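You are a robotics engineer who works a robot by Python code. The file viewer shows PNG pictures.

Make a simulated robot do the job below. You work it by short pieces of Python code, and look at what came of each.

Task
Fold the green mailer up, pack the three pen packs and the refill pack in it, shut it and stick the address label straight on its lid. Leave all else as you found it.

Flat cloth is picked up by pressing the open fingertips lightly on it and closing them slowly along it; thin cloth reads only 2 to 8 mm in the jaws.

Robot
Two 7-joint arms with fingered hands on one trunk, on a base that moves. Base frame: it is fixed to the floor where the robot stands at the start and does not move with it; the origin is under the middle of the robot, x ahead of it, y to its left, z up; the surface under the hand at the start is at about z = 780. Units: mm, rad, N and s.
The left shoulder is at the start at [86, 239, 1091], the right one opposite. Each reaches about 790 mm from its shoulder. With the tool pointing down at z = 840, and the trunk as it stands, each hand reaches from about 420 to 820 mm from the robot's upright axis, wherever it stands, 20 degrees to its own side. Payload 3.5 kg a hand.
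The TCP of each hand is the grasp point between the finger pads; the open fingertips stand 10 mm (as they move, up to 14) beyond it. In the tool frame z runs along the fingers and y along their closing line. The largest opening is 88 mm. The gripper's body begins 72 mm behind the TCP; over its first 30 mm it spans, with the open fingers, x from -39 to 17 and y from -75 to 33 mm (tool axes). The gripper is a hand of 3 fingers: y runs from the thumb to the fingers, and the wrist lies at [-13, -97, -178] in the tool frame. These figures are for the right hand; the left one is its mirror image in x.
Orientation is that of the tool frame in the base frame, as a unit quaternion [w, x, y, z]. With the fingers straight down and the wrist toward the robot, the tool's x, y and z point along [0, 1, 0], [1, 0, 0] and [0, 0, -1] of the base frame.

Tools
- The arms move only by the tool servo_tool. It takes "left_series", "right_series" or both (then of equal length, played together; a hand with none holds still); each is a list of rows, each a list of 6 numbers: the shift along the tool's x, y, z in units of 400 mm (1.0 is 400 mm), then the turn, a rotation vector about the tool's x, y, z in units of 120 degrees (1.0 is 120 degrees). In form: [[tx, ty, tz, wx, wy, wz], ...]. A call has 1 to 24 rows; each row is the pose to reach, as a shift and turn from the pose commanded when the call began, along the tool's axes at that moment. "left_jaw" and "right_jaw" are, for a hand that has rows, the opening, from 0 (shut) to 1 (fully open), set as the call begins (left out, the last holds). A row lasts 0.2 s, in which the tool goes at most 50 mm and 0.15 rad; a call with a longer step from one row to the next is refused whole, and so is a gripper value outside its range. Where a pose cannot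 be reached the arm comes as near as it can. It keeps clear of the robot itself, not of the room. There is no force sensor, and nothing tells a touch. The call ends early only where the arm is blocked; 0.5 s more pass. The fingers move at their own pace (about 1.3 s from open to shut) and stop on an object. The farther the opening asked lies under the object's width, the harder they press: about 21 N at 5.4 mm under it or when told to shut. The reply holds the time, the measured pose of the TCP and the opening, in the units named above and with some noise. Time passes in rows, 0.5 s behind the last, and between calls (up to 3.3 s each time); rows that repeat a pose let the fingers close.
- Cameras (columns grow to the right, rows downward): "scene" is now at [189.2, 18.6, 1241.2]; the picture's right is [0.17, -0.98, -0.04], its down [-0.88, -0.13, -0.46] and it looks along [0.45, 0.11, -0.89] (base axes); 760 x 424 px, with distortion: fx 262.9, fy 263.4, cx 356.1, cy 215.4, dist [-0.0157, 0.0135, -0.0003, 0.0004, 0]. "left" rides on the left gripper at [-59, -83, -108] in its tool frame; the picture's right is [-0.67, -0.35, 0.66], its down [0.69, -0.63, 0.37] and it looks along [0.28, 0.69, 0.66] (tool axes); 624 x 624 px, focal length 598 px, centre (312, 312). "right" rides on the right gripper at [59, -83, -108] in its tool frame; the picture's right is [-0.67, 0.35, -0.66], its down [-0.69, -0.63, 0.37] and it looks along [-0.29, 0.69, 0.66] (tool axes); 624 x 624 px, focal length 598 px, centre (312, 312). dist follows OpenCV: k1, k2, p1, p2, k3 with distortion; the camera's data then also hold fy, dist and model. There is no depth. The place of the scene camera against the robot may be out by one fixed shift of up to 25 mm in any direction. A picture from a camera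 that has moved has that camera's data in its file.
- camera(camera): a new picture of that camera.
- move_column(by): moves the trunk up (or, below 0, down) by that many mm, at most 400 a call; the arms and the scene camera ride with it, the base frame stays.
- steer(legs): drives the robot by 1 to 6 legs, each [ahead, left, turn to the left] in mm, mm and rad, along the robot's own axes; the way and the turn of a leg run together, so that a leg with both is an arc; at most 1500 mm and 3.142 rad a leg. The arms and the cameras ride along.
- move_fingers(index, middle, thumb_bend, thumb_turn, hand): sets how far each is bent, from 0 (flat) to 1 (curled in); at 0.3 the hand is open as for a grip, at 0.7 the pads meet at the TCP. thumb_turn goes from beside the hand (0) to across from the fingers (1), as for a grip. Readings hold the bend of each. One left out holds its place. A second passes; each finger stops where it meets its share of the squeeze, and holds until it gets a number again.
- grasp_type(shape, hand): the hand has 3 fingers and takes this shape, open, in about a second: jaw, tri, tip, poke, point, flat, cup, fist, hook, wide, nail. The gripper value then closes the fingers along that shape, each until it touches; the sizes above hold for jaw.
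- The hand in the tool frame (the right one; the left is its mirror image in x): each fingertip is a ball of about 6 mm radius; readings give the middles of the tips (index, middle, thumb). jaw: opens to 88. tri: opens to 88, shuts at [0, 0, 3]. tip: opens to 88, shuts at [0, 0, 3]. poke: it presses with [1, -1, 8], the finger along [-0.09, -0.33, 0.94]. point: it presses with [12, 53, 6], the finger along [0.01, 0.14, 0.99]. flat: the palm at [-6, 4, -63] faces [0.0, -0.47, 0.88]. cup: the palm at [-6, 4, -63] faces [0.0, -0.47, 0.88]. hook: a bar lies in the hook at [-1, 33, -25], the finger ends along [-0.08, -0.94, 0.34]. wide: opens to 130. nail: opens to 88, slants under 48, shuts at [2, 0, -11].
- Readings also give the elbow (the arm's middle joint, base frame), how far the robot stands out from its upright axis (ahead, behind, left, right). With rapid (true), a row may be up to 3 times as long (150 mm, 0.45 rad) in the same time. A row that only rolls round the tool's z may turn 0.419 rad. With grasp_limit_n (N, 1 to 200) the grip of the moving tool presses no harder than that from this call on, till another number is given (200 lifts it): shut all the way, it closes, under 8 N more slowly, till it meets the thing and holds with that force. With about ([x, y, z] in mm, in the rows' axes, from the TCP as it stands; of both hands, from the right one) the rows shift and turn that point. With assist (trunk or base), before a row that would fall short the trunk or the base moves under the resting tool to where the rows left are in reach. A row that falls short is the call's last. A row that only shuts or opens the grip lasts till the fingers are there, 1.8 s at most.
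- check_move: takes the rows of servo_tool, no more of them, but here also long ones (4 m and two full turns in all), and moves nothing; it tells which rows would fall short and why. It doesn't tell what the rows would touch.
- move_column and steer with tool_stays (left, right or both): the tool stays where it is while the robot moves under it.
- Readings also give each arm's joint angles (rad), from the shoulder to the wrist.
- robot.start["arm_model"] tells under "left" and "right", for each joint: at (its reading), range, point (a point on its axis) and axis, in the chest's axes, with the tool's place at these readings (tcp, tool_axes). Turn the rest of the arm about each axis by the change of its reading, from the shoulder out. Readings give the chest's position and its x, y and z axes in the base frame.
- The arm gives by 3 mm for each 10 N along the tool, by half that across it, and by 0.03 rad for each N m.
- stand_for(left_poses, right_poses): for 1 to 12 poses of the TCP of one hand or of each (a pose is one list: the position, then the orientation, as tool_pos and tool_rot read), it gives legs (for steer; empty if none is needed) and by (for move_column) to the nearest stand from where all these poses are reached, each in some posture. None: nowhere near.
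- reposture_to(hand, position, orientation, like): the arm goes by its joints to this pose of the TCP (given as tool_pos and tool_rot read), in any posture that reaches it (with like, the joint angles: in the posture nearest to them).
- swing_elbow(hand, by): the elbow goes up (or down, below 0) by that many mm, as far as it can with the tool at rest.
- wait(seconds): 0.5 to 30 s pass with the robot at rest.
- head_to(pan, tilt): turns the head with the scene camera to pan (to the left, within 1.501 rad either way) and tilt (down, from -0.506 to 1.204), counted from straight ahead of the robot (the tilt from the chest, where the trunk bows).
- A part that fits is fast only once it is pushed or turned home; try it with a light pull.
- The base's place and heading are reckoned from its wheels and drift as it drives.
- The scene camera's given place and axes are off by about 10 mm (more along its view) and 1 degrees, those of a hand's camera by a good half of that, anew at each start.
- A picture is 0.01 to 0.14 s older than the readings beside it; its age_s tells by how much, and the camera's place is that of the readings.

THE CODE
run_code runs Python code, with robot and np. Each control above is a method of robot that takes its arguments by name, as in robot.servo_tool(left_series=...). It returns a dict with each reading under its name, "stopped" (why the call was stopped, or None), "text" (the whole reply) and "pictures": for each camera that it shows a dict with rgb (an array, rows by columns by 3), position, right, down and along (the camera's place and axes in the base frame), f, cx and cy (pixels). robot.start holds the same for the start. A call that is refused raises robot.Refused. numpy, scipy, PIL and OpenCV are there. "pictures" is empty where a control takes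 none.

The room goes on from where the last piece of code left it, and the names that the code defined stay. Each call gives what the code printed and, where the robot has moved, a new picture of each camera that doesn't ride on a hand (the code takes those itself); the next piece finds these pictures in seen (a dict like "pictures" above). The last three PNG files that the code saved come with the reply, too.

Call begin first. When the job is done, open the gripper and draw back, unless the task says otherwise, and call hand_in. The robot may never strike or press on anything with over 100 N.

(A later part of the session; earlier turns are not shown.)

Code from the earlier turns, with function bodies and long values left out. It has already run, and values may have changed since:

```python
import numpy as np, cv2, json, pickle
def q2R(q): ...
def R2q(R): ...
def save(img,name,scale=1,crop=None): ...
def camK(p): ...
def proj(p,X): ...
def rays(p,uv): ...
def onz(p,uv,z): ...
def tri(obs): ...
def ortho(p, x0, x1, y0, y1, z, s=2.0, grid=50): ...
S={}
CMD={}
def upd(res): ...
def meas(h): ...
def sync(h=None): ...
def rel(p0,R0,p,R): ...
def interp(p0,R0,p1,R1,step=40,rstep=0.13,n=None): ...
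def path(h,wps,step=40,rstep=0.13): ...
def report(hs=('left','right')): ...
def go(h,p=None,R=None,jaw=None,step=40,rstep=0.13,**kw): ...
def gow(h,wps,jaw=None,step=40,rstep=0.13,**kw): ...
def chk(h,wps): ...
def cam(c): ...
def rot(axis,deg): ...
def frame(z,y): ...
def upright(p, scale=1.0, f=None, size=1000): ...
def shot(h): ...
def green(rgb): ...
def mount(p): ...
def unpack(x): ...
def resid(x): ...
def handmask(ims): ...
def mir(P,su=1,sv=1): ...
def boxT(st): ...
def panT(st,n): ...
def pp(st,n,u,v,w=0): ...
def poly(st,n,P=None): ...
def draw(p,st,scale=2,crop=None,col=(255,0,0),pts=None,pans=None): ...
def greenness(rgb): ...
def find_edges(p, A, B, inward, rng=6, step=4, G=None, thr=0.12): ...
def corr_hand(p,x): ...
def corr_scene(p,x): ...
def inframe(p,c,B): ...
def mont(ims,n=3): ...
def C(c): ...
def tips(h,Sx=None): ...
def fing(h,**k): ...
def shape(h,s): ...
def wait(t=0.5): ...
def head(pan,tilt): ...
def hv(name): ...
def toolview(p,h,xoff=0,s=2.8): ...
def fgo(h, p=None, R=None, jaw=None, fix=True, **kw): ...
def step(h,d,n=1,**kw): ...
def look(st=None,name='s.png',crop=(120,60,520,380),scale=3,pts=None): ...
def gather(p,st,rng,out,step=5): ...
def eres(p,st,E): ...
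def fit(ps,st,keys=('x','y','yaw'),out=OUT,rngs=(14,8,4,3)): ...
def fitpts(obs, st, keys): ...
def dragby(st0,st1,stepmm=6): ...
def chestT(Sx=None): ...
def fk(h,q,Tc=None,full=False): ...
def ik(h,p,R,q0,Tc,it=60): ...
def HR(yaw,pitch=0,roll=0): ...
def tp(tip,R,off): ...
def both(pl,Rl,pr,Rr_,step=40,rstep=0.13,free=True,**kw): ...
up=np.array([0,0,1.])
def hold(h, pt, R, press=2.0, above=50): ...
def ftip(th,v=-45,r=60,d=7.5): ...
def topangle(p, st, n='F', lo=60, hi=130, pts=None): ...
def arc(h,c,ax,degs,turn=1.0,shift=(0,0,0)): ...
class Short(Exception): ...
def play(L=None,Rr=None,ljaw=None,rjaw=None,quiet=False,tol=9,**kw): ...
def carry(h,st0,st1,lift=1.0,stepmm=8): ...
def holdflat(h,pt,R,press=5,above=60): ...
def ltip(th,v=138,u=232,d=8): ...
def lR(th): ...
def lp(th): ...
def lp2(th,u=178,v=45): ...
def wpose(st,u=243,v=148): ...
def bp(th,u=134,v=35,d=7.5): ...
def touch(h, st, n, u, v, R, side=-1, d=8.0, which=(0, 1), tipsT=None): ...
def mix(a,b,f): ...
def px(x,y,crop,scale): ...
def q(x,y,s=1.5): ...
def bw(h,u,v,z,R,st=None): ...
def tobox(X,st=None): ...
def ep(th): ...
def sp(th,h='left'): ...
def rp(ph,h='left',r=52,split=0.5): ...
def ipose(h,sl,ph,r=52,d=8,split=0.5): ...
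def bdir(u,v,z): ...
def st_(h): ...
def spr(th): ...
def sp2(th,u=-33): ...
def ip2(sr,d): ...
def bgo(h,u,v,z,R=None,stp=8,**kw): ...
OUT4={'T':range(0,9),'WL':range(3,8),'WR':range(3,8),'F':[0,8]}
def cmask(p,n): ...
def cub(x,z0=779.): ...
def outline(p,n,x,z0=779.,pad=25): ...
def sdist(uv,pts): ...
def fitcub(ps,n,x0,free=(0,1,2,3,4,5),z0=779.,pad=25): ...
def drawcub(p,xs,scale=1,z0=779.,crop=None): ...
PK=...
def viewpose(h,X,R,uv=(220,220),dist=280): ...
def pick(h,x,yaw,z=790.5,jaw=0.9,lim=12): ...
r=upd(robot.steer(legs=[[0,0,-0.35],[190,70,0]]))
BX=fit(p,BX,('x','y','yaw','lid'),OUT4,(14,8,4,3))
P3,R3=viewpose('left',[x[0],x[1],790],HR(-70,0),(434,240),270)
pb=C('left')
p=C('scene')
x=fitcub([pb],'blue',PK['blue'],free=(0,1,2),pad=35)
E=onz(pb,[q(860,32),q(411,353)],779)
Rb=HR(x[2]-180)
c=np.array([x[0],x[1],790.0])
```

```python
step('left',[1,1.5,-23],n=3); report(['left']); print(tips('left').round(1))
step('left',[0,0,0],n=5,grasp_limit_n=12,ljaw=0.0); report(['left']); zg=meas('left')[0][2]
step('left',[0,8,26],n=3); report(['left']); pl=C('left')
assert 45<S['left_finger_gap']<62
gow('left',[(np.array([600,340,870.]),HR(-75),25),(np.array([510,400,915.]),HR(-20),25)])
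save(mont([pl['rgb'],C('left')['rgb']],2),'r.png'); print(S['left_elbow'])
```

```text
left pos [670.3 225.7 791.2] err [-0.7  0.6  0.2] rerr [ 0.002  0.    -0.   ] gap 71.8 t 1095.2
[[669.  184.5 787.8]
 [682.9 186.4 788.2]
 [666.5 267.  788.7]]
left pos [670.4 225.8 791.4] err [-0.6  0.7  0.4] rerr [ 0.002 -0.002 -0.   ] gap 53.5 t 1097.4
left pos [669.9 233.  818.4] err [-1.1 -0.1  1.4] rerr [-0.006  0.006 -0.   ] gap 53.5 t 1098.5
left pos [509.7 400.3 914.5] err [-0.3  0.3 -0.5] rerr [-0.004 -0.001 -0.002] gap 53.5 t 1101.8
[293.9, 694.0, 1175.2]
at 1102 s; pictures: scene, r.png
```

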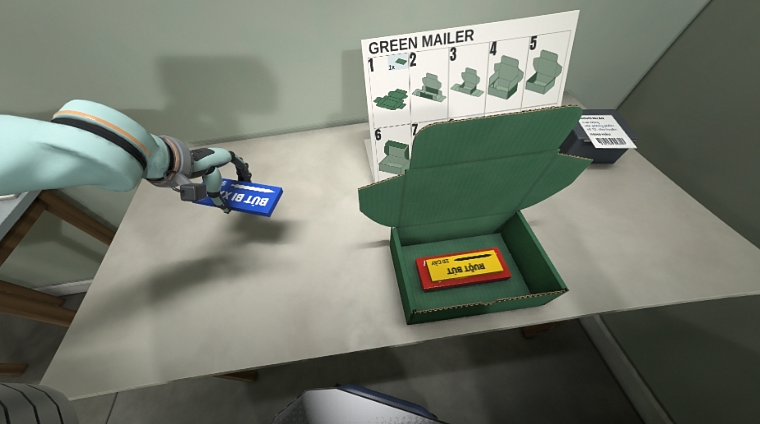

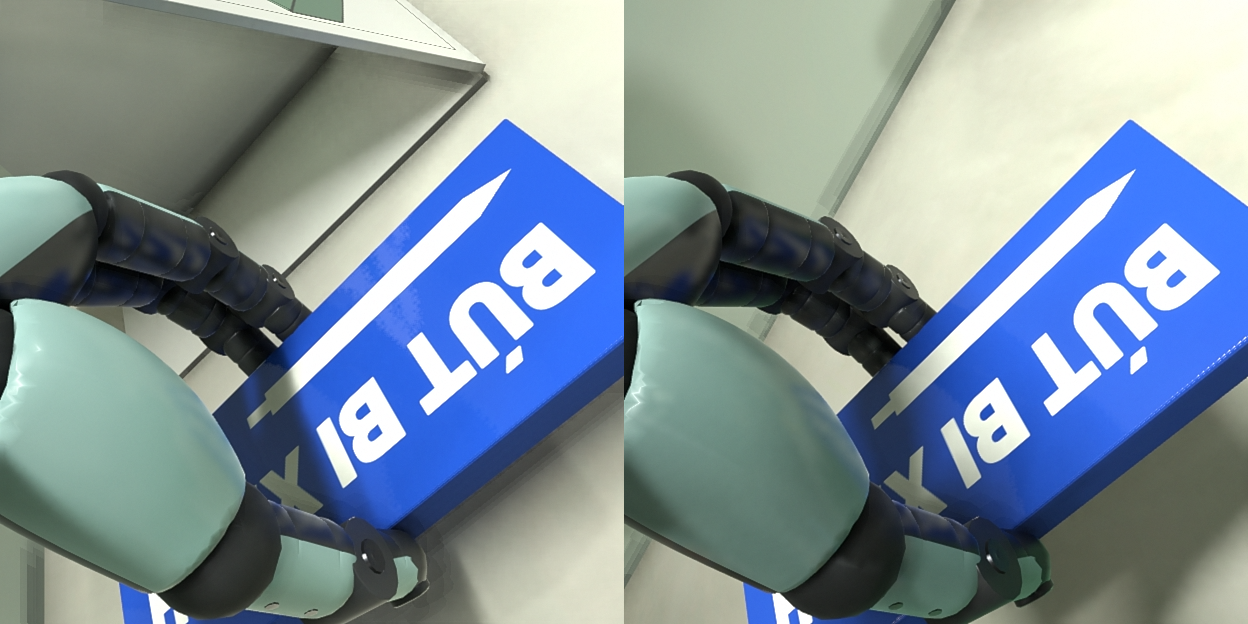

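```python
r=upd(robot.steer(legs=[[-190,-70,0],[0,0,0.36]])); sync(); print(S['robot x, y, heading'],r['stopped'])
fgo('right',[220,-80,930],HR(55),fix=False); print(S['right_elbow'])
r=upd(robot.steer(legs=[[0,-160,0]])); sync(); print(S['robot x, y, heading'],r['stopped'],S['right_elbow']); report()
head(-0.05,0.68)
p=C('scene'); BX=fit(p,BX,('x','y','yaw','lid'),OUT4,(14,8,4,3))
xy=fitcub([p],'yellow',[BX['x']+5,BX['y'],BX['yaw'],124.8,39.4,9.6],free=(0,1,2),z0=781.7+29); print(tobox([*xy[:2],790]))
cr=(170,40,570,360); save(draw(p,BX,3,crop=cr),'s.png')
```

```text
[-214.2, 250.8, -0.013] None
right pos [222.  -78.4 927.2] err [ 2.   1.6 -2.8] rerr [-0.004  0.001 -0.003] gap 40.4 t 1107.0
[-79.0, -283.0, 1020.0]
[-217.4, 88.8, -0.008] None [-79.5, -444.9, 1023.4]
left pos [219.2 405.3 918.3] err [0. 0. 0.] rerr [0. 0. 0.] gap 53.4 t 1108.9
right pos [ 219.  -244.6  926.2] err [0. 0. 0.] rerr [0. 0. 0.] gap 40.4 t 1108.9
fit {'x': 360.8, 'y': 17.0, 'yaw': 1.5, 'lid': 5.0} n 185 med 0.28
yellow [363.5  19.    1.2 124.8  39.4   9.6] n [144] med 0.29
[[2.727 1.971 8.3  ]]
at 1110 s; pictures: scene, s.png
```

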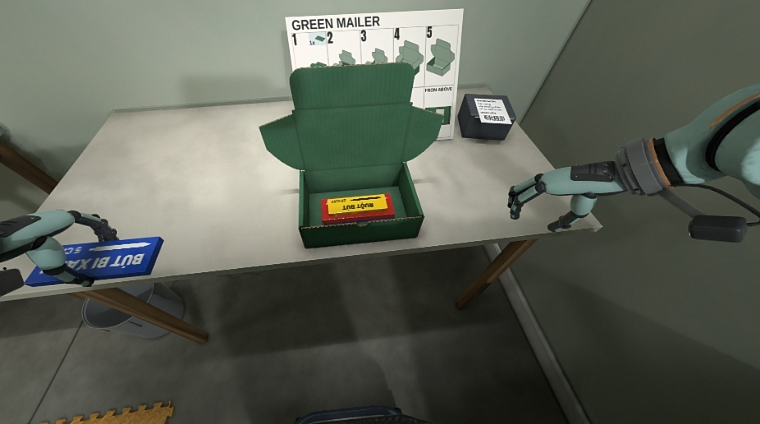

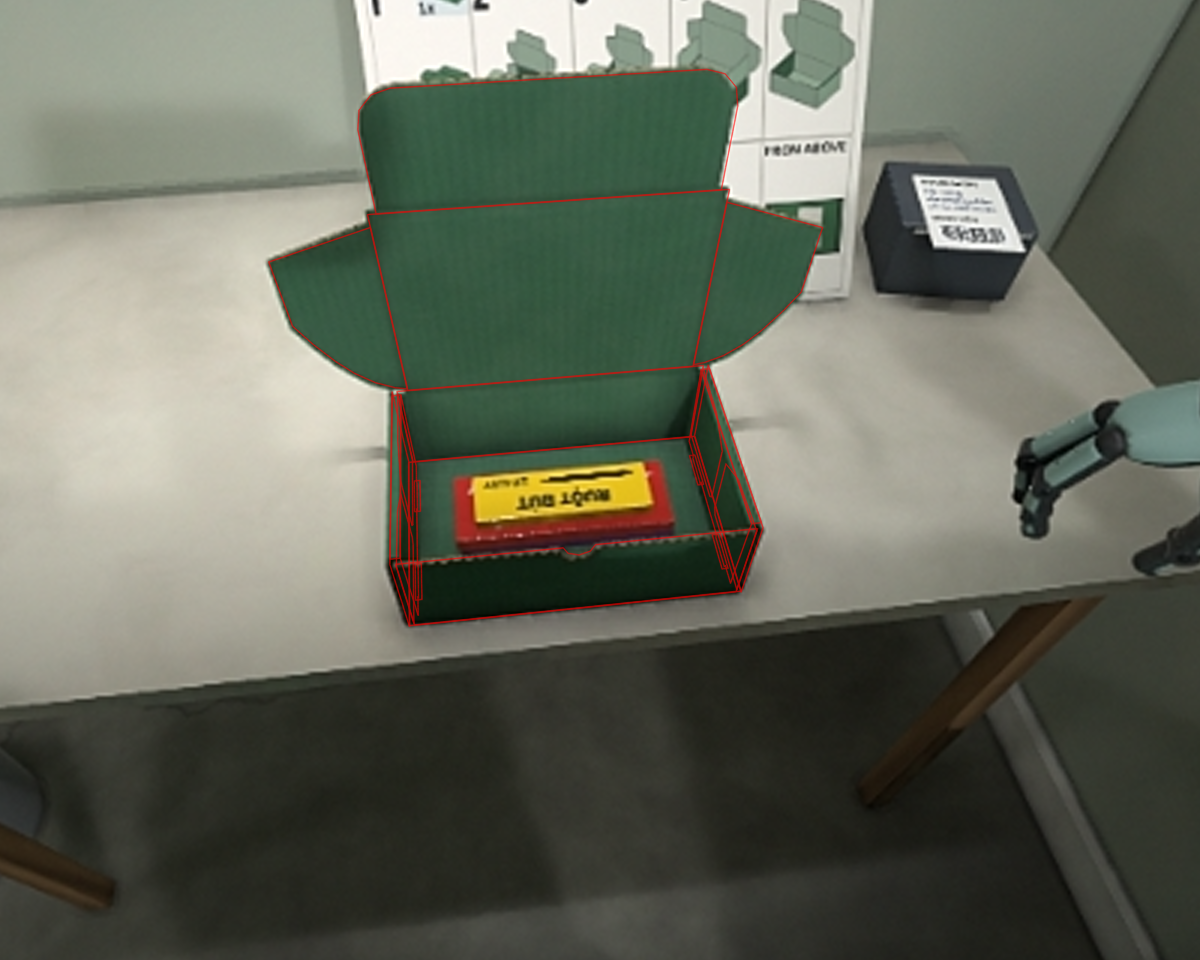

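```python
R=HR(BX['yaw'])
gow('left',[(pp(BX,'base',-25,230,130),R,30),(pp(BX,'base',0,0,115),R,30)])
fgo('left',pp(BX,'base',2,0,72),R,step=20); pl=C('left'); p=C('scene')
save(draw(p,BX,3,crop=cr),'s.png'); save(draw(pl,BX,1.2),'r.png'); print(S['left_elbow'])
```

```text
left pos [360.3  16.2 895.4] err [-0.5 -0.8 -1.3] rerr [-0.003 -0.003 -0.003] gap 53.2 t 1114.3
left pos [364.5  17.  853.5] err [ 1.7 -0.  -0.2] rerr [ 0.006 -0.003  0.005] gap 53.2 t 1115.9
[186.4, 312.2, 1120.4]
at 1116 s; pictures: scene, s.png, r.png
```

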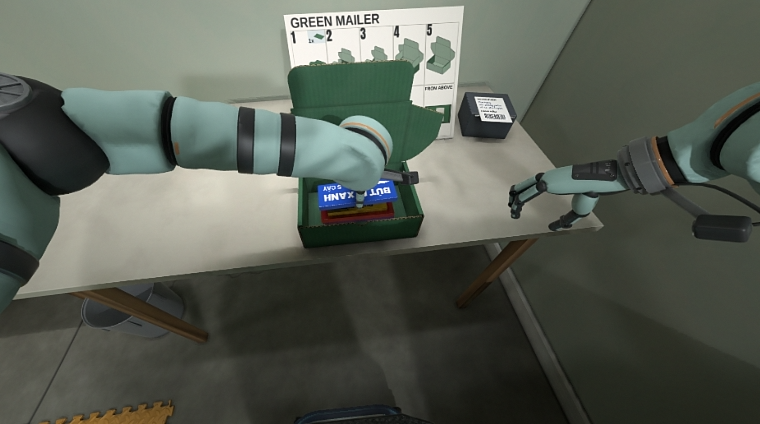

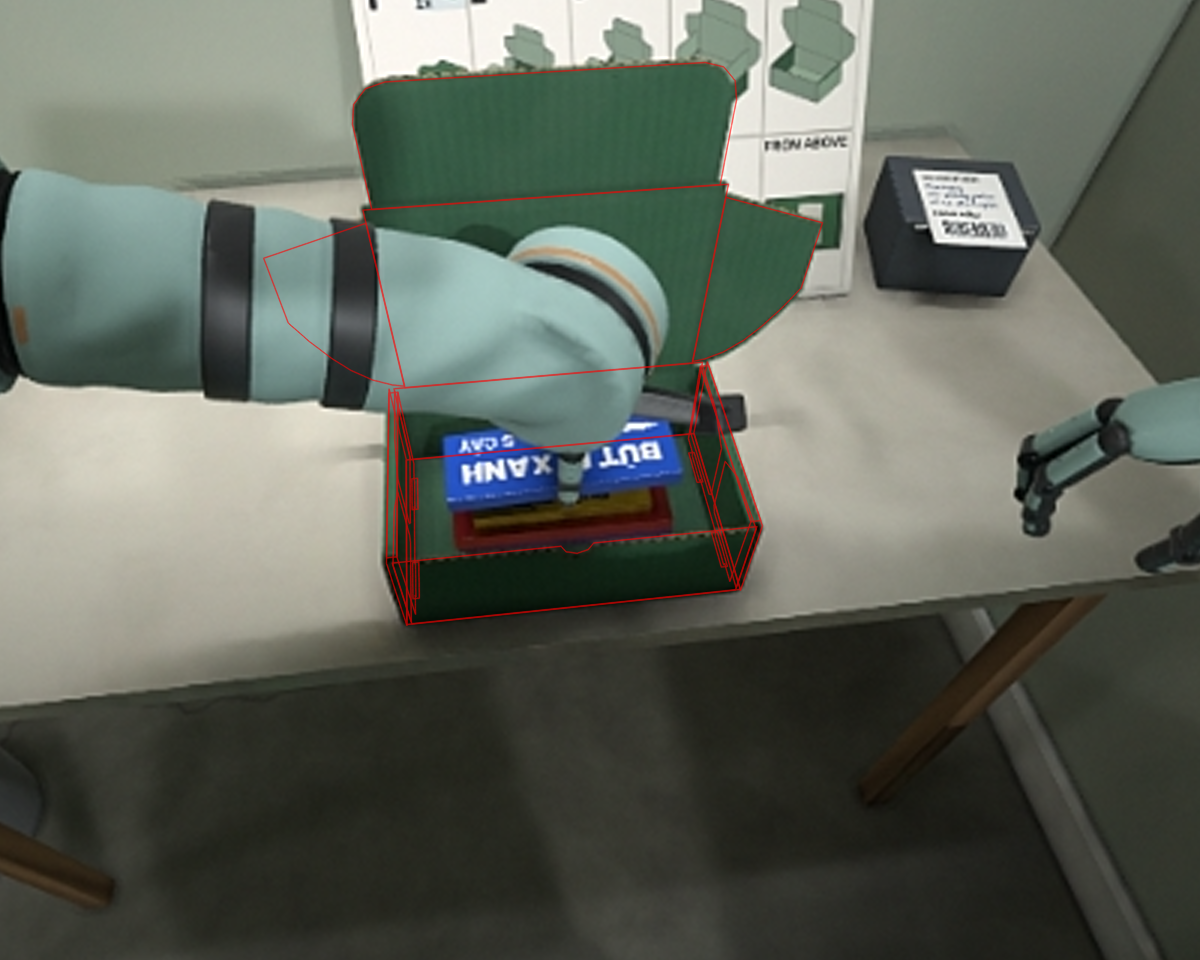

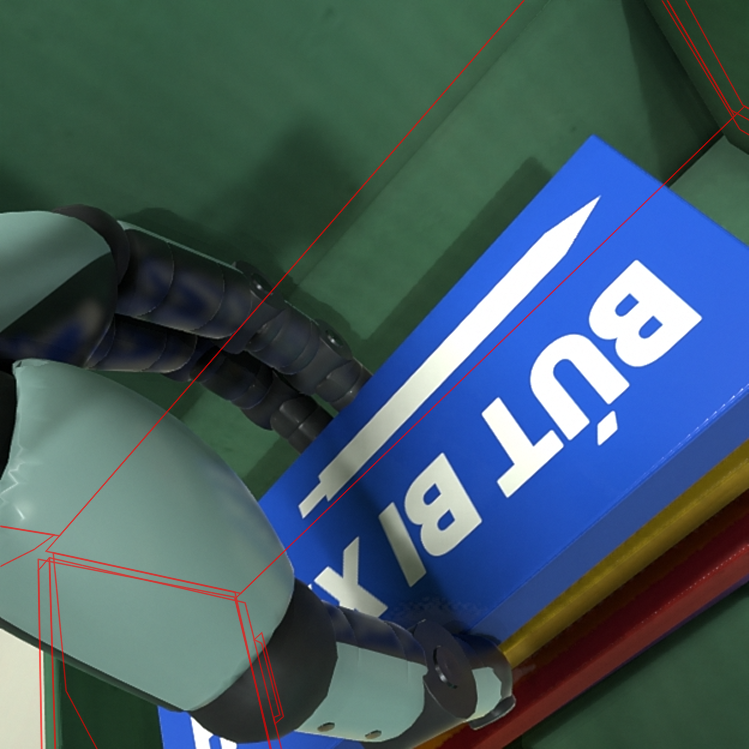

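```python
step('left',[-1,0,-20.5],n=3); st_('left')
step('left',[0,0,0],n=2,ljaw=0.8)
step('left',[-8,0,80],n=4)
gow('left',[(pp(BX,'base',-60,260,140),HR(-50),35)],jaw=0.5)
p=C('scene'); BX=fit(p,BX,('x','y','yaw','lid'),OUT4,(6,4,3)); save(draw(p,BX,3,crop=cr),'s.png'); save(draw(C('left'),BX,1.3),'r.png')
```

```text
left tcp [[ 2.7  1.6 52.1]] err [1.6 1.7 0.6] tips [[33.2, -3.4, 48.8], [33.8, 11.2, 48.3], [-32.2, 1.7, 49.3]] [0.48, 0.47, 0.44, 0.99]
left pos [293.4 276.8 921.1] err [-0.7  1.4 -0.6] rerr [ 0.007 -0.002  0.006] gap 43.4 t 1122.3
fit {'x': 360.7, 'y': 17.0, 'yaw': 1.5, 'lid': 4.9} n 185 med 0.29
at 1122 s; pictures: scene, s.png, r.png
```

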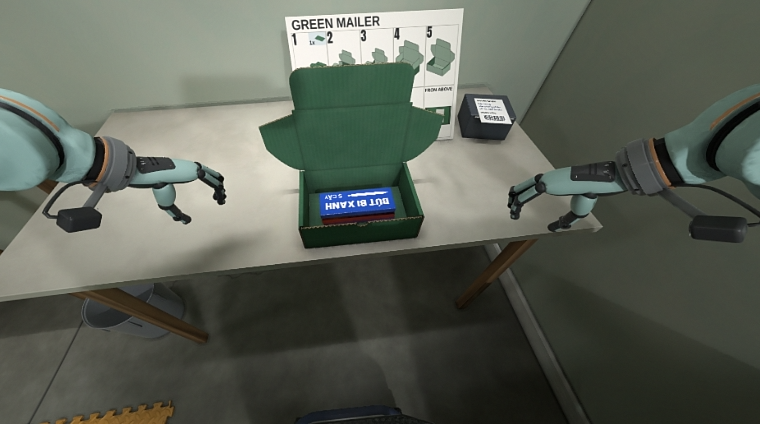

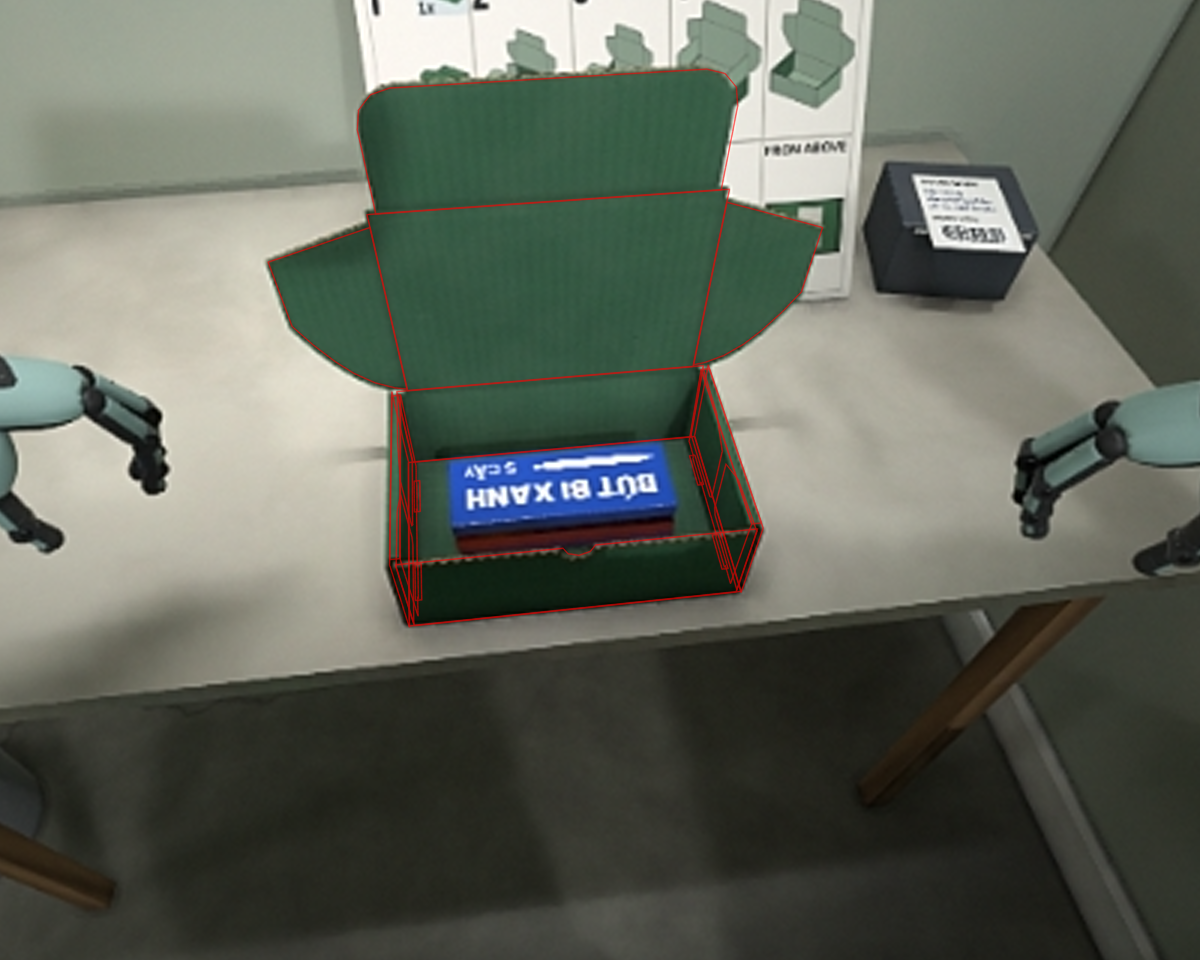

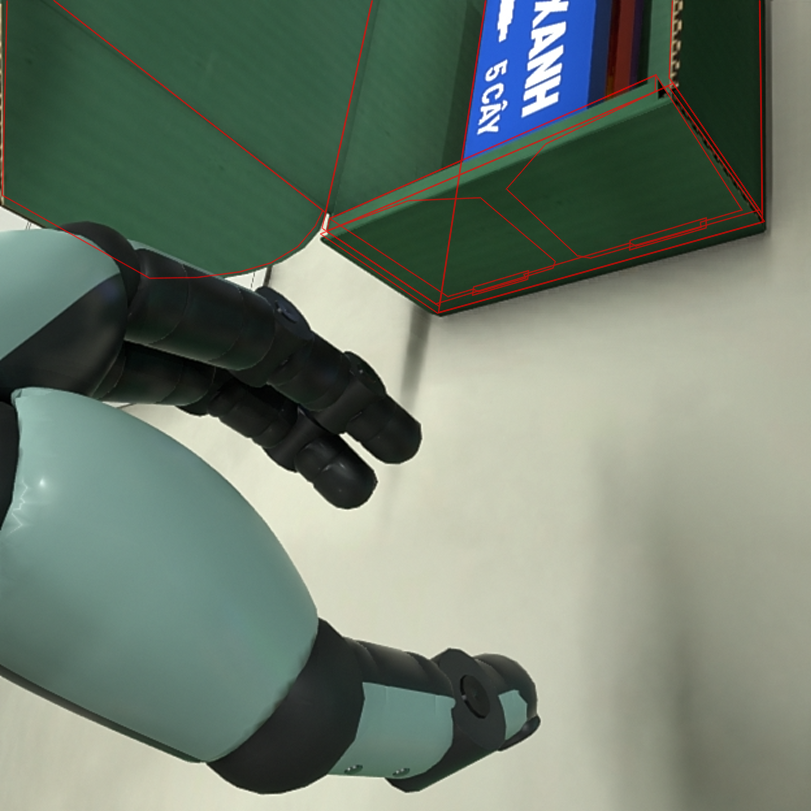

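```python
go('left',[260,370,930],HR(-70),quiet=True); shape('left','flat')
r=upd(robot.steer(legs=[[100,-30,0]])); sync(); print(S['robot x, y, heading'],r['stopped'],S['right_elbow'],S['left_elbow'])
head(0.0,0.7)
p=C('scene'); BX=fit(p,BX,('x','y','yaw','lid','WL','WR'),OUT4,(14,8,4,3))
def wp(h,th,st=None,u=210,r=50,d=8.5):
    st=st or BX; sg=1 if h=='left' else -1; n='WL' if h=='left' else 'WR'
    return touch(h,dict(st,**{n:th}),n,u,sg*(104.6+r),HR(st['yaw']-sg*(98-10*min(1,max(0,th/90))),12),d=d)
print(S['left_fingertips'])
P,R=wp('left',-8,d=20)
chk('left',[(P+np.array([0,60,0]),R),(P,R)]+[wp('left',t) for t in range(0,121,15)])
save(draw(p,BX,3,crop=cr),'s.png')
```

```text
[-115.1, 53.4, -0.011] None [24.2, -473.2, 1012.1] [79.7, 569.5, 1147.8]
fit {'x': 362.5, 'y': 17.3, 'yaw': 1.3, 'lid': 4.6, 'WL': -2.2, 'WR': 0.9} n 188 med 0.23
[[-9.9, 81.1, -20.9], [9.7, 89.1, -16.1], [-34.7, 48.3, -39.7]]
every row is in reach
left fingertips at the last pose, as now bent (base frame): [[371.0, 114.0, 918.0], [392.0, 106.0, 915.0], [345.0, 148.0, 929.0]]
at 1127 s; pictures: scene, s.png
```

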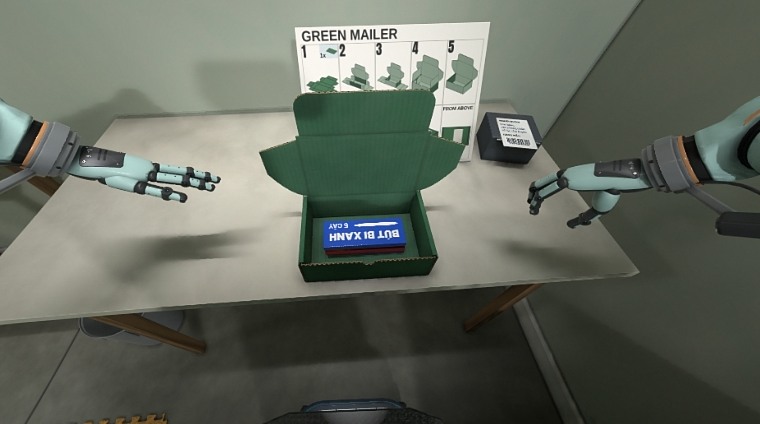

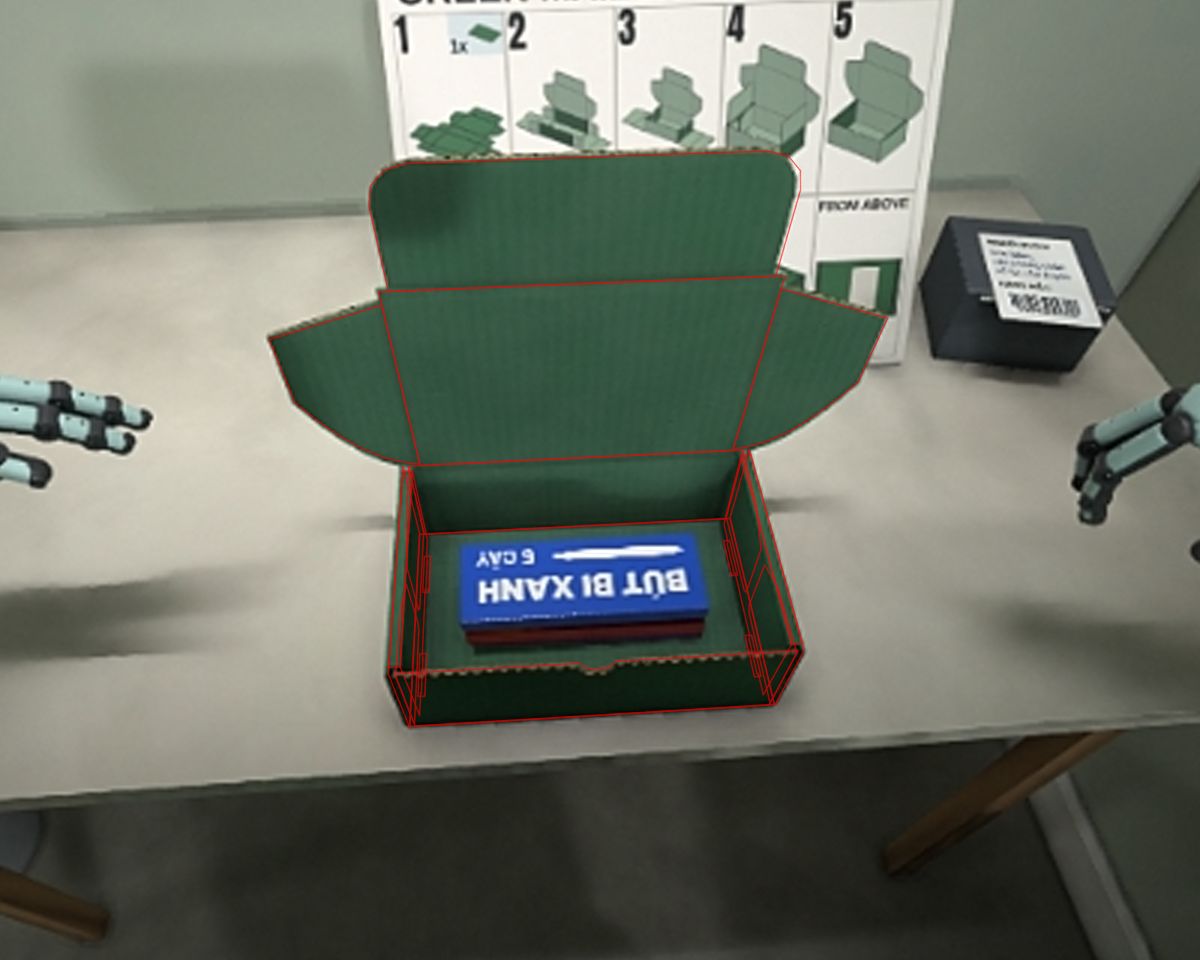

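```python
RH=HR(BX['yaw']+78)
gow('right',[(pp(BX,'base',-15,-150,125),RH)],jaw=0.45,quiet=True)
hold('right',pp(BX,'base',0,-10,53),RH,press=3,above=60); st_('right')
gow('left',[(P+np.array([0,70,10]),R)],quiet=True); fgo('left',P,R); st_('left')
p0=C('scene')
play(L=[wp('left',t) for t in np.arange(-4,51,6.)]); st_('left')
p=C('scene'); 
OUT5={'T':range(0,9),'WL':range(3,8),'F':[0,8]}
st=fit(p,dict(BX,WL=48),('lid','WL'),OUT5,(20,12,6,3))
save(draw(p0,BX,3,crop=cr),'s0.png'); save(draw(p,st,3,crop=cr),'s.png'); save(draw(C('left'),st,1.2),'r.png')
```

```text
right pos [361.8   8.4 894.6] err [-0.9  1.  -0.1] rerr [-0.002  0.004  0.   ] gap 40.4 t 1130.2
right pos [362.1   8.1 850.4] err [-0.6  0.7 -0.3] rerr [-0.    -0.004  0.   ] gap 40.4 t 1131.2
right pos [363.4   8.  841.7] err [0.7 0.6 1. ] rerr [-0.    -0.004  0.   ] gap 40.4 t 1132.1
right tcp [[ 0.7 -9.4 60. ]] err [0.7 0.6 1. ] tips [[0.8, 18.0, 57.3], [14.7, 14.3, 58.0], [-5.5, -35.0, 58.7]] [0.52, 0.52, 0.51, 1.0]
left pos [477.  247.8 883.4] err [ 0.6 -0.8 -0.4] rerr [-0.005  0.003  0.004] gap 80.5 t 1135.6
left tcp [[119.8 227.8 101.7]] err [ 0.6 -0.8 -0.4] tips [[99.9, 155.0, 139.4], [118.1, 143.6, 136.4], [80.2, 194.1, 150.8]] [0.0, 0.0, 0.32, 0.0]
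left pos [400.7 239.7 880.8] err [-0.6 -3.   1.3] rerr [-0.009 -0.001  0.012] gap 0.1 t 1138.2
left tcp [[ 43.3 221.4  99.1]] err [-0.6 -3.   1.3] tips [[30.5, 148.5, 135.5], [50.4, 137.7, 134.1], [7.4, 184.0, 148.3]] [0.0, 0.0, 0.32, 0.0]
fit {'lid': 10.7, 'WL': 30.8} n 37 med 1.00
at 1138 s; pictures: scene, s0.png, s.png, r.png
```

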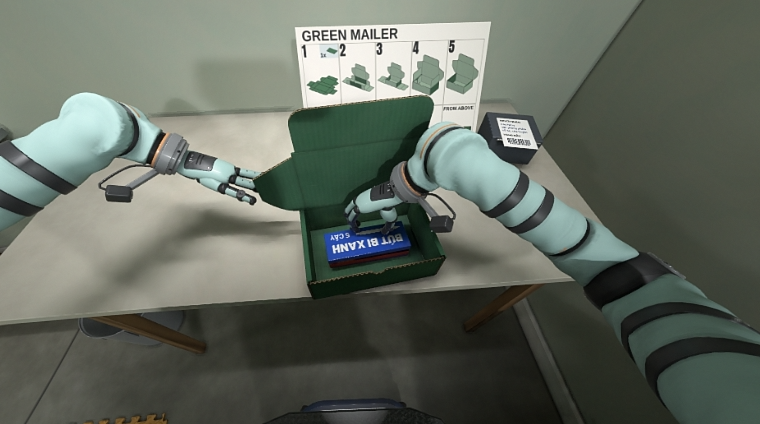

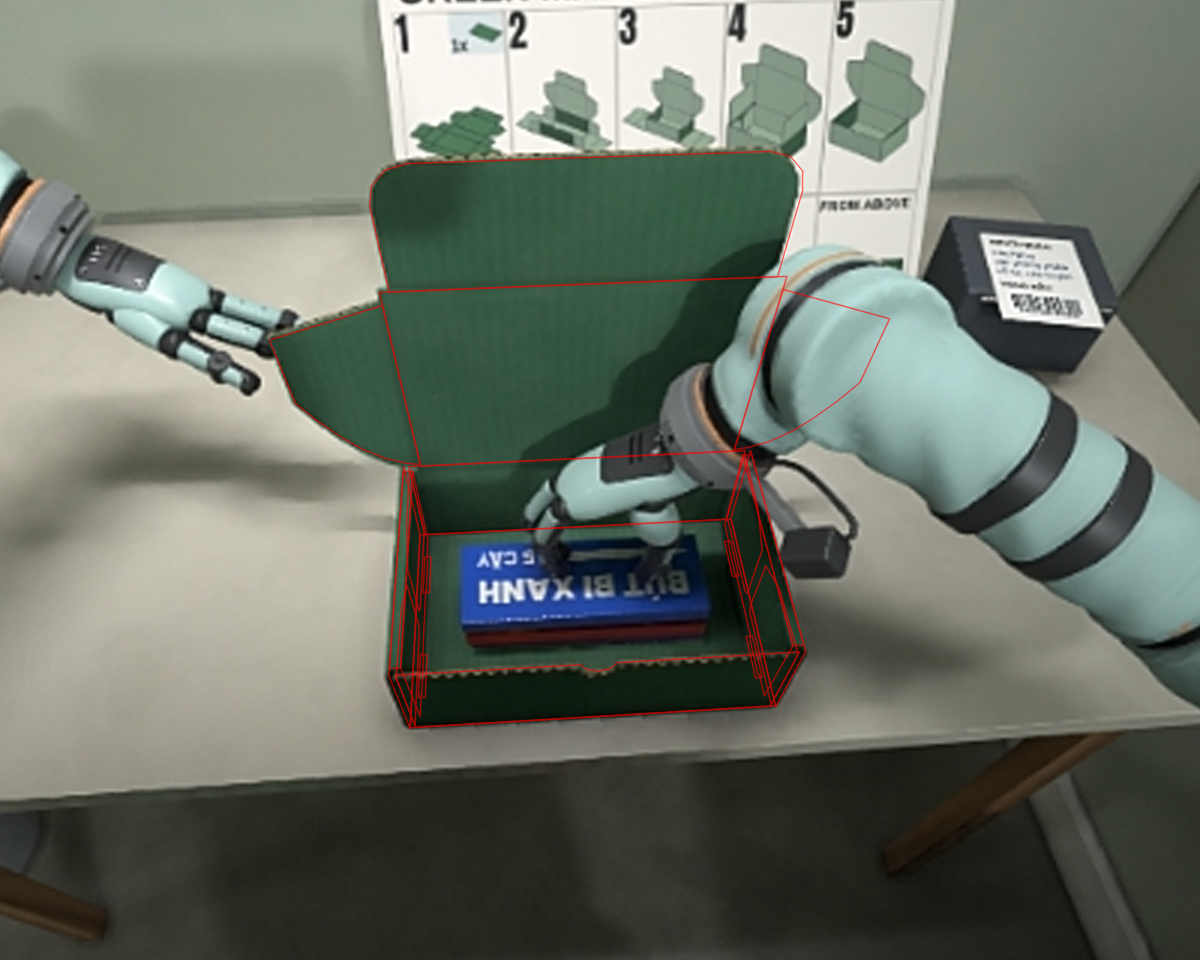

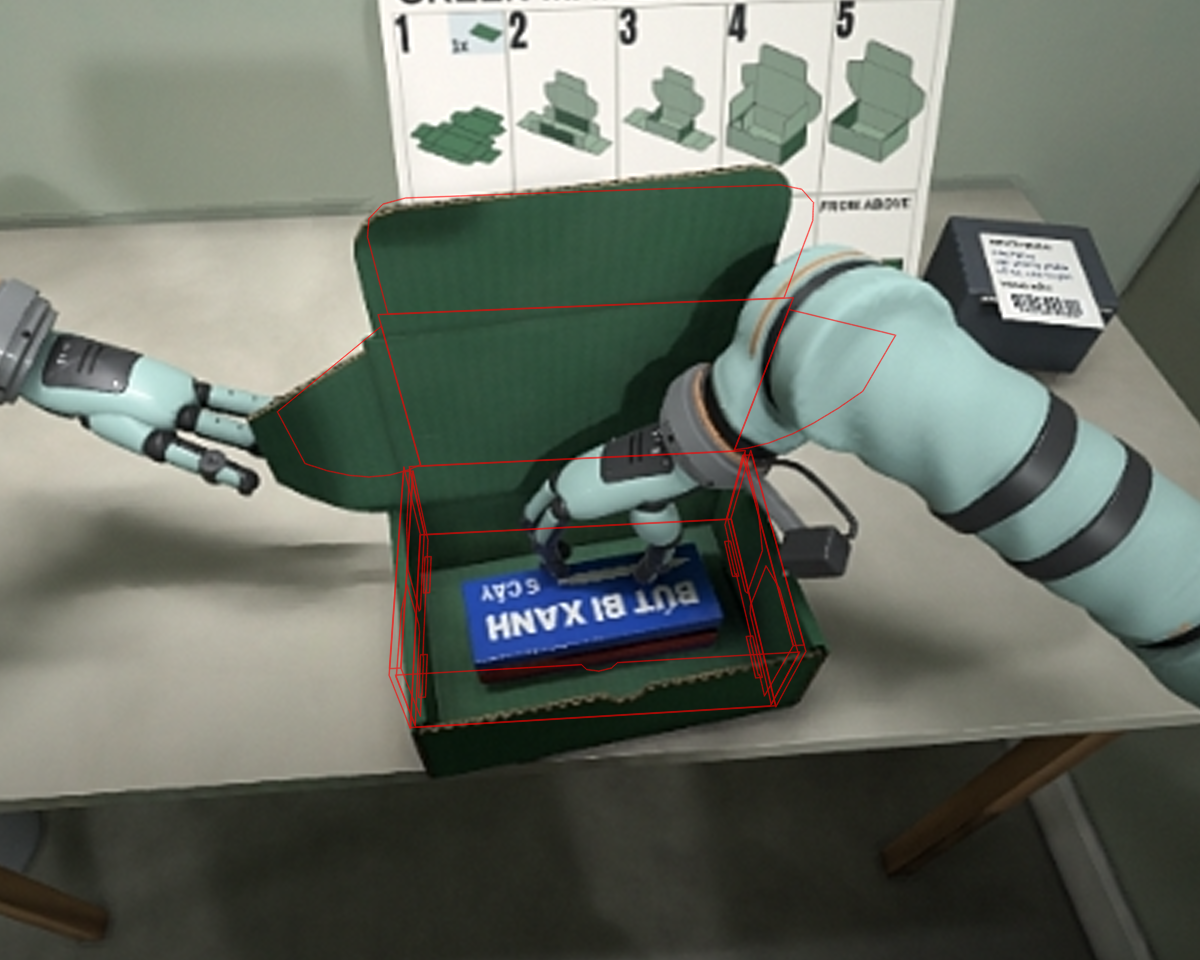

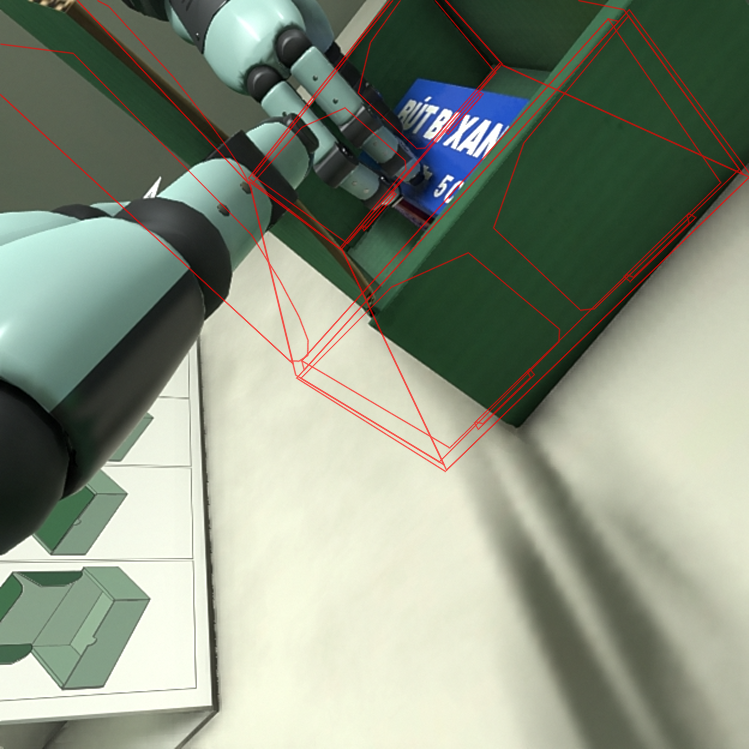

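```python
step('left',bdir(25,45,0),n=3); step('right',[0,0,20],n=1)
p=C('scene')
OUT6={'T':range(0,9),'WL':range(3,8),'F':[0,1,7,8]}
st=fit(p,dict(BX,x=345,y=14,yaw=10,WL=8),('x','y','yaw','lid','WL'),OUT6,(14,8,5,3))
xb=fitcub([p],'blue',[st['x'],st['y'],st['yaw'],154,56,14],free=(0,1,2),z0=781.7+37.5); print(tobox([*xb[:2],790],st))
save(draw(p,st,3,crop=cr),'s.png'); save(draw(C('left'),st,1.2),'r.png')
```

```text
fit {'x': 343.7, 'y': 14.2, 'yaw': 8.8, 'lid': 5.8, 'WL': 6.3} n 184 med 0.33
blue [344.   16.9   8.9 154.   56.   14. ] n [191] med 0.34
[[0.698 2.597 8.3  ]]
at 1140 s; pictures: scene, s.png, r.png
```

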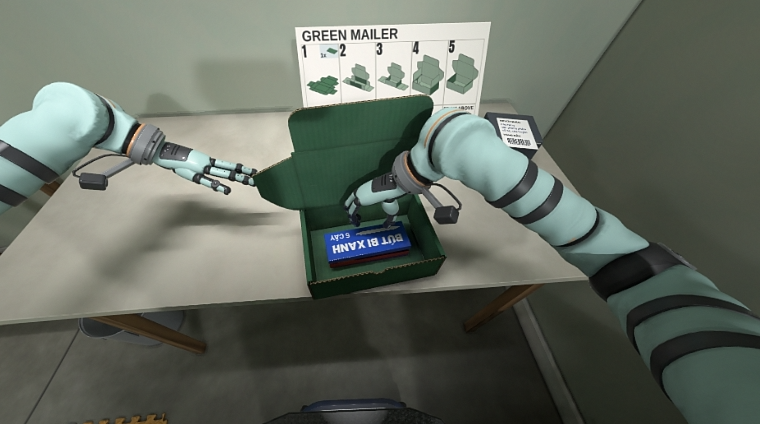

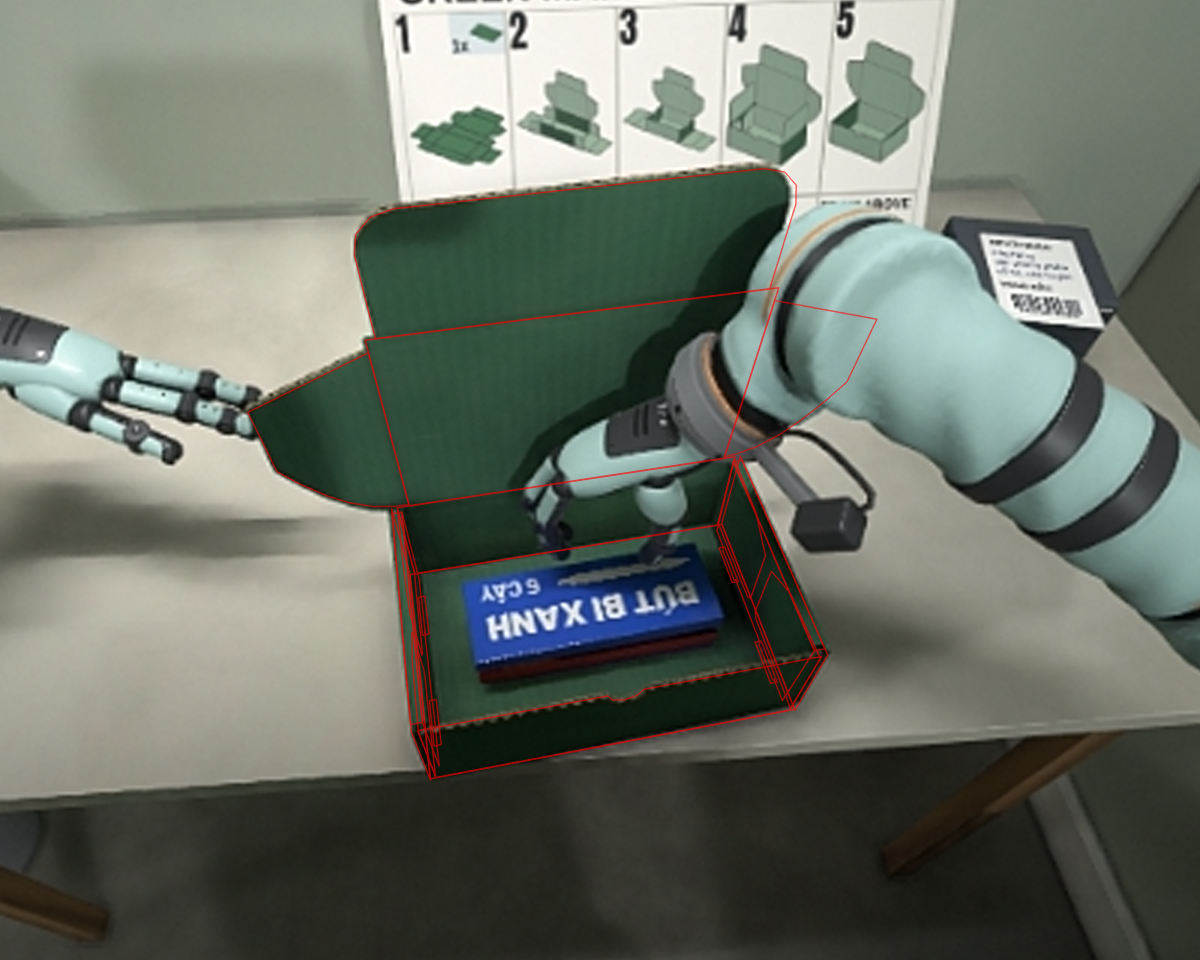

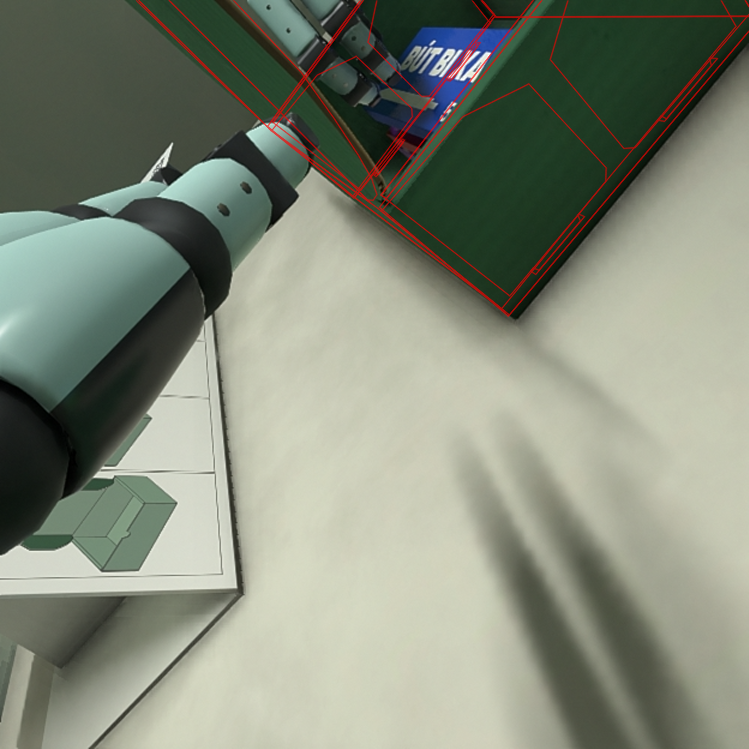

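```python
BX=st
go('left',CMD['left'][0]+np.array([10,80,10]),quiet=True)
R=HR(BX['yaw']+88)
gow('right',[(CMD['right'][0]+np.array([-15,0,30]),None),(pp(BX,'base',-5,-113,105),R)],quiet=True)
fgo('right',pp(BX,'base',-5,-113,100),R)
step('right',[0,0,-50],n=4,rjaw=0.45); step('right',[0,0,0],n=4,rjaw=0.0,grasp_limit_n=25); st_('right')
st1=dict(BX,x=378,y=20,yaw=1.0)
carry('right',BX,st1,lift=1.0,stepmm=5)
step('right',[0,0,0],n=3,rjaw=0.45); step('right',[0,0,65],n=3)
p=C('scene'); BX=fit(p,st1,('x','y','yaw','lid','WL'),OUT6,(14,8,5,3)); save(draw(p,BX,3,crop=cr),'s.png')
```

```text
right pos [356.  -97.4 879.9] err [-0.   0.9 -1.8] rerr [-0.002 -0.002 -0.006] gap 40.4 t 1143.7
right tcp [[  -7.1 -113.9   48.7]] err [-1.9 -1.2 -1.3] tips [[-10.5, -107.0, 45.9], [3.1, -105.8, 45.5], [-6.6, -123.0, 46.4]] [0.7, 0.69, 0.67, 1.0]
right pos [374.5 -94.3 830.7] err [-0.5 -1.2 -1. ] rerr [-0.002  0.    -0.003] gap 4.3 t 1149.4
fit {'x': 357.3, 'y': 16.6, 'yaw': 12.2, 'lid': 4.8, 'WL': 6.3} n 188 med 0.32
at 1152 s; pictures: scene, s.png
```

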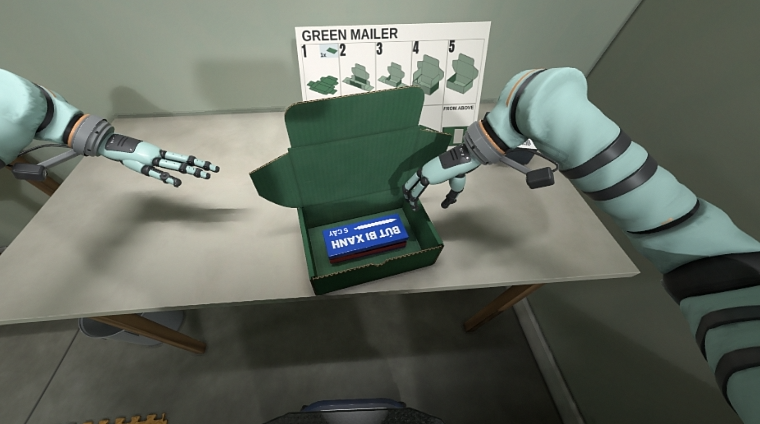

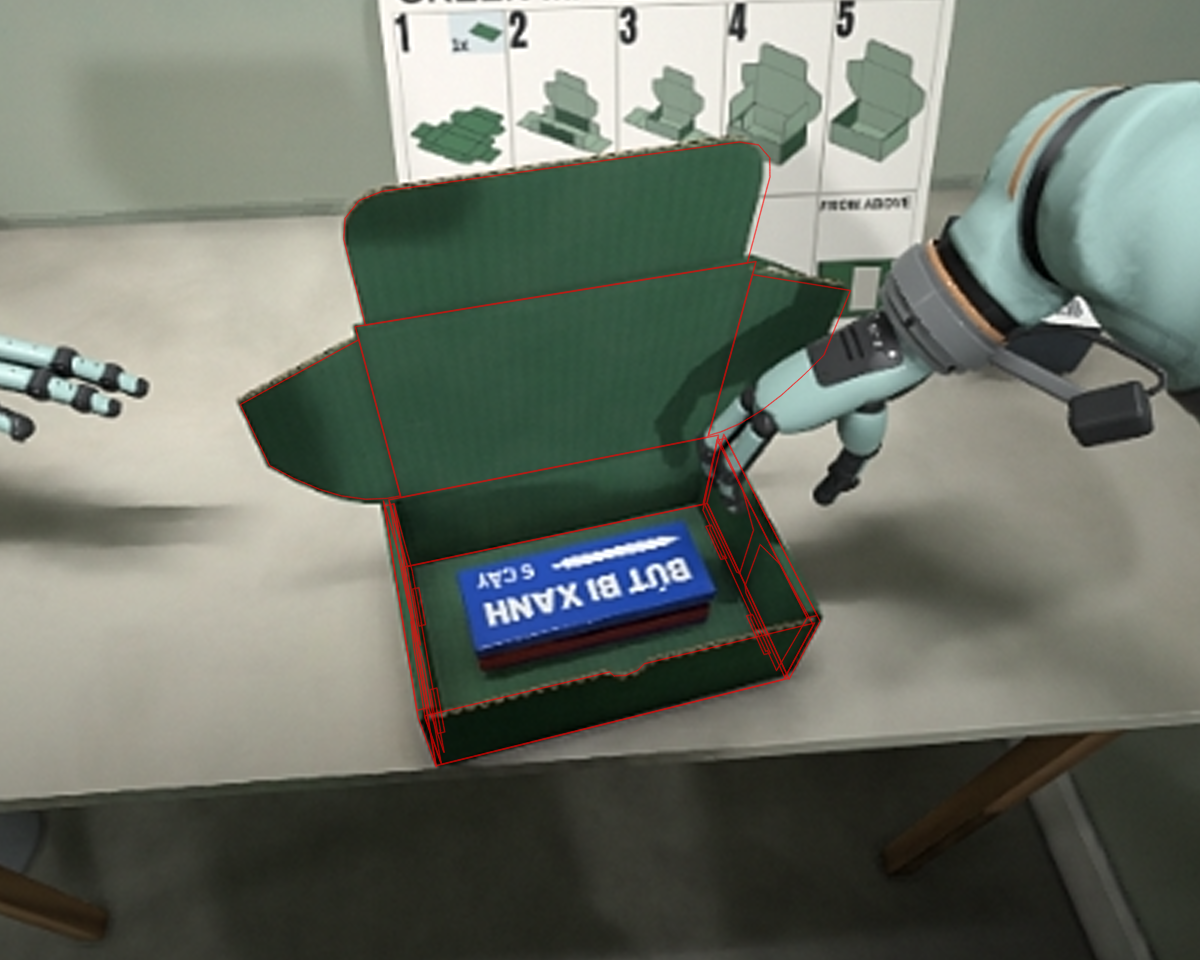

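```python
shape('left','jaw')
def pinch2():
    RLw=HR(BX['yaw']-86); RRw=HR(BX['yaw']+86)
    both(pp(BX,'base',-12,135,118),RLw,pp(BX,'base',-12,-125,112),RRw,ljaw=0.45,rjaw=0.45,quiet=True)
    both(pp(BX,'base',-12,113.5,98),RLw,pp(BX,'base',-12,-113.5,98),RRw,quiet=True)
    both(pp(BX,'base',-12,113.5,52),RLw,pp(BX,'base',-12,-113.5,52),RRw,step=15,quiet=True)
    play([CMD['left']]*4,[CMD['right']]*4,ljaw=0.0,rjaw=0.0,grasp_limit_n=10,quiet=True); st_('left'); st_('right')
def carry2(st0,st1,lift=1.0,stepmm=5):
    T0=boxT(st0); n=int(max(np.hypot(st1['x']-st0['x'],st1['y']-st0['y'])/stepmm,abs(st1['yaw']-st0['yaw'])/1.5))+1; seq={'left':[],'right':[]}
    for k in range(1,n+1):
        s={**st0,**{q_:st0[q_]+(st1[q_]-st0[q_])*k/n for q_ in('x','y','yaw')}}; D=boxT(s)@np.linalg.inv(T0)
        for h in seq: p_,R_=CMD[h]; seq[h].append((D[:3,:3]@p_+D[:3,3]+up*(lift if k<n else 0),D[:3,:3]@R_))
    return play(seq['left'],seq['right'])
def unpinch2():
    play([CMD['left']]*3,[CMD['right']]*3,ljaw=0.45,rjaw=0.45,quiet=True)
    both(CMD['left'][0]+up*65,CMD['left'][1],CMD['right'][0]+up*65,CMD['right'][1],step=25,quiet=True)
pinch2(); st1=dict(BX,x=380,y=25,yaw=1.0); carry2(BX,st1); unpinch2()
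go('left',CMD['left'][0]+np.array([-10,170,15]),quiet=True)
p=C('scene'); BX=fit(p,st1,('x','y','yaw','lid','WL'),OUT6,(14,8,5,3)); save(draw(p,BX,3,crop=cr),'s.png')
```

```text
left tcp [[-10.7 111.7  51.1]] err [ 1.6 -1.5 -0.9] tips [[-14.8, 100.7, 47.9], [-0.8, 100.2, 47.6], [-10.9, 119.3, 47.2]] [0.67, 0.65, 0.69, 1.0]
right tcp [[ -10.3 -112.9   53.7]] err [1.5 1.  1.7] tips [[-14.6, -106.6, 50.7], [-0.5, -105.4, 50.5], [-11.1, -124.0, 51.0]] [0.7, 0.69, 0.65, 1.0]
left pos [367.3 137.  833.6] err [ 1.3 -1.3 -0.1] rerr [-0.004  0.002  0.003] gap 6.3 t 1162.2
right pos [371.4 -87.4 835.1] err [1.4 1.3 1.4] rerr [ 0.002  0.002 -0.002] gap 4.7 t 1162.2
fit {'x': 380.7, 'y': 22.5, 'yaw': 0.3, 'lid': 5.0, 'WL': 6.0} n 191 med 0.40
at 1167 s; pictures: scene, s.png
```

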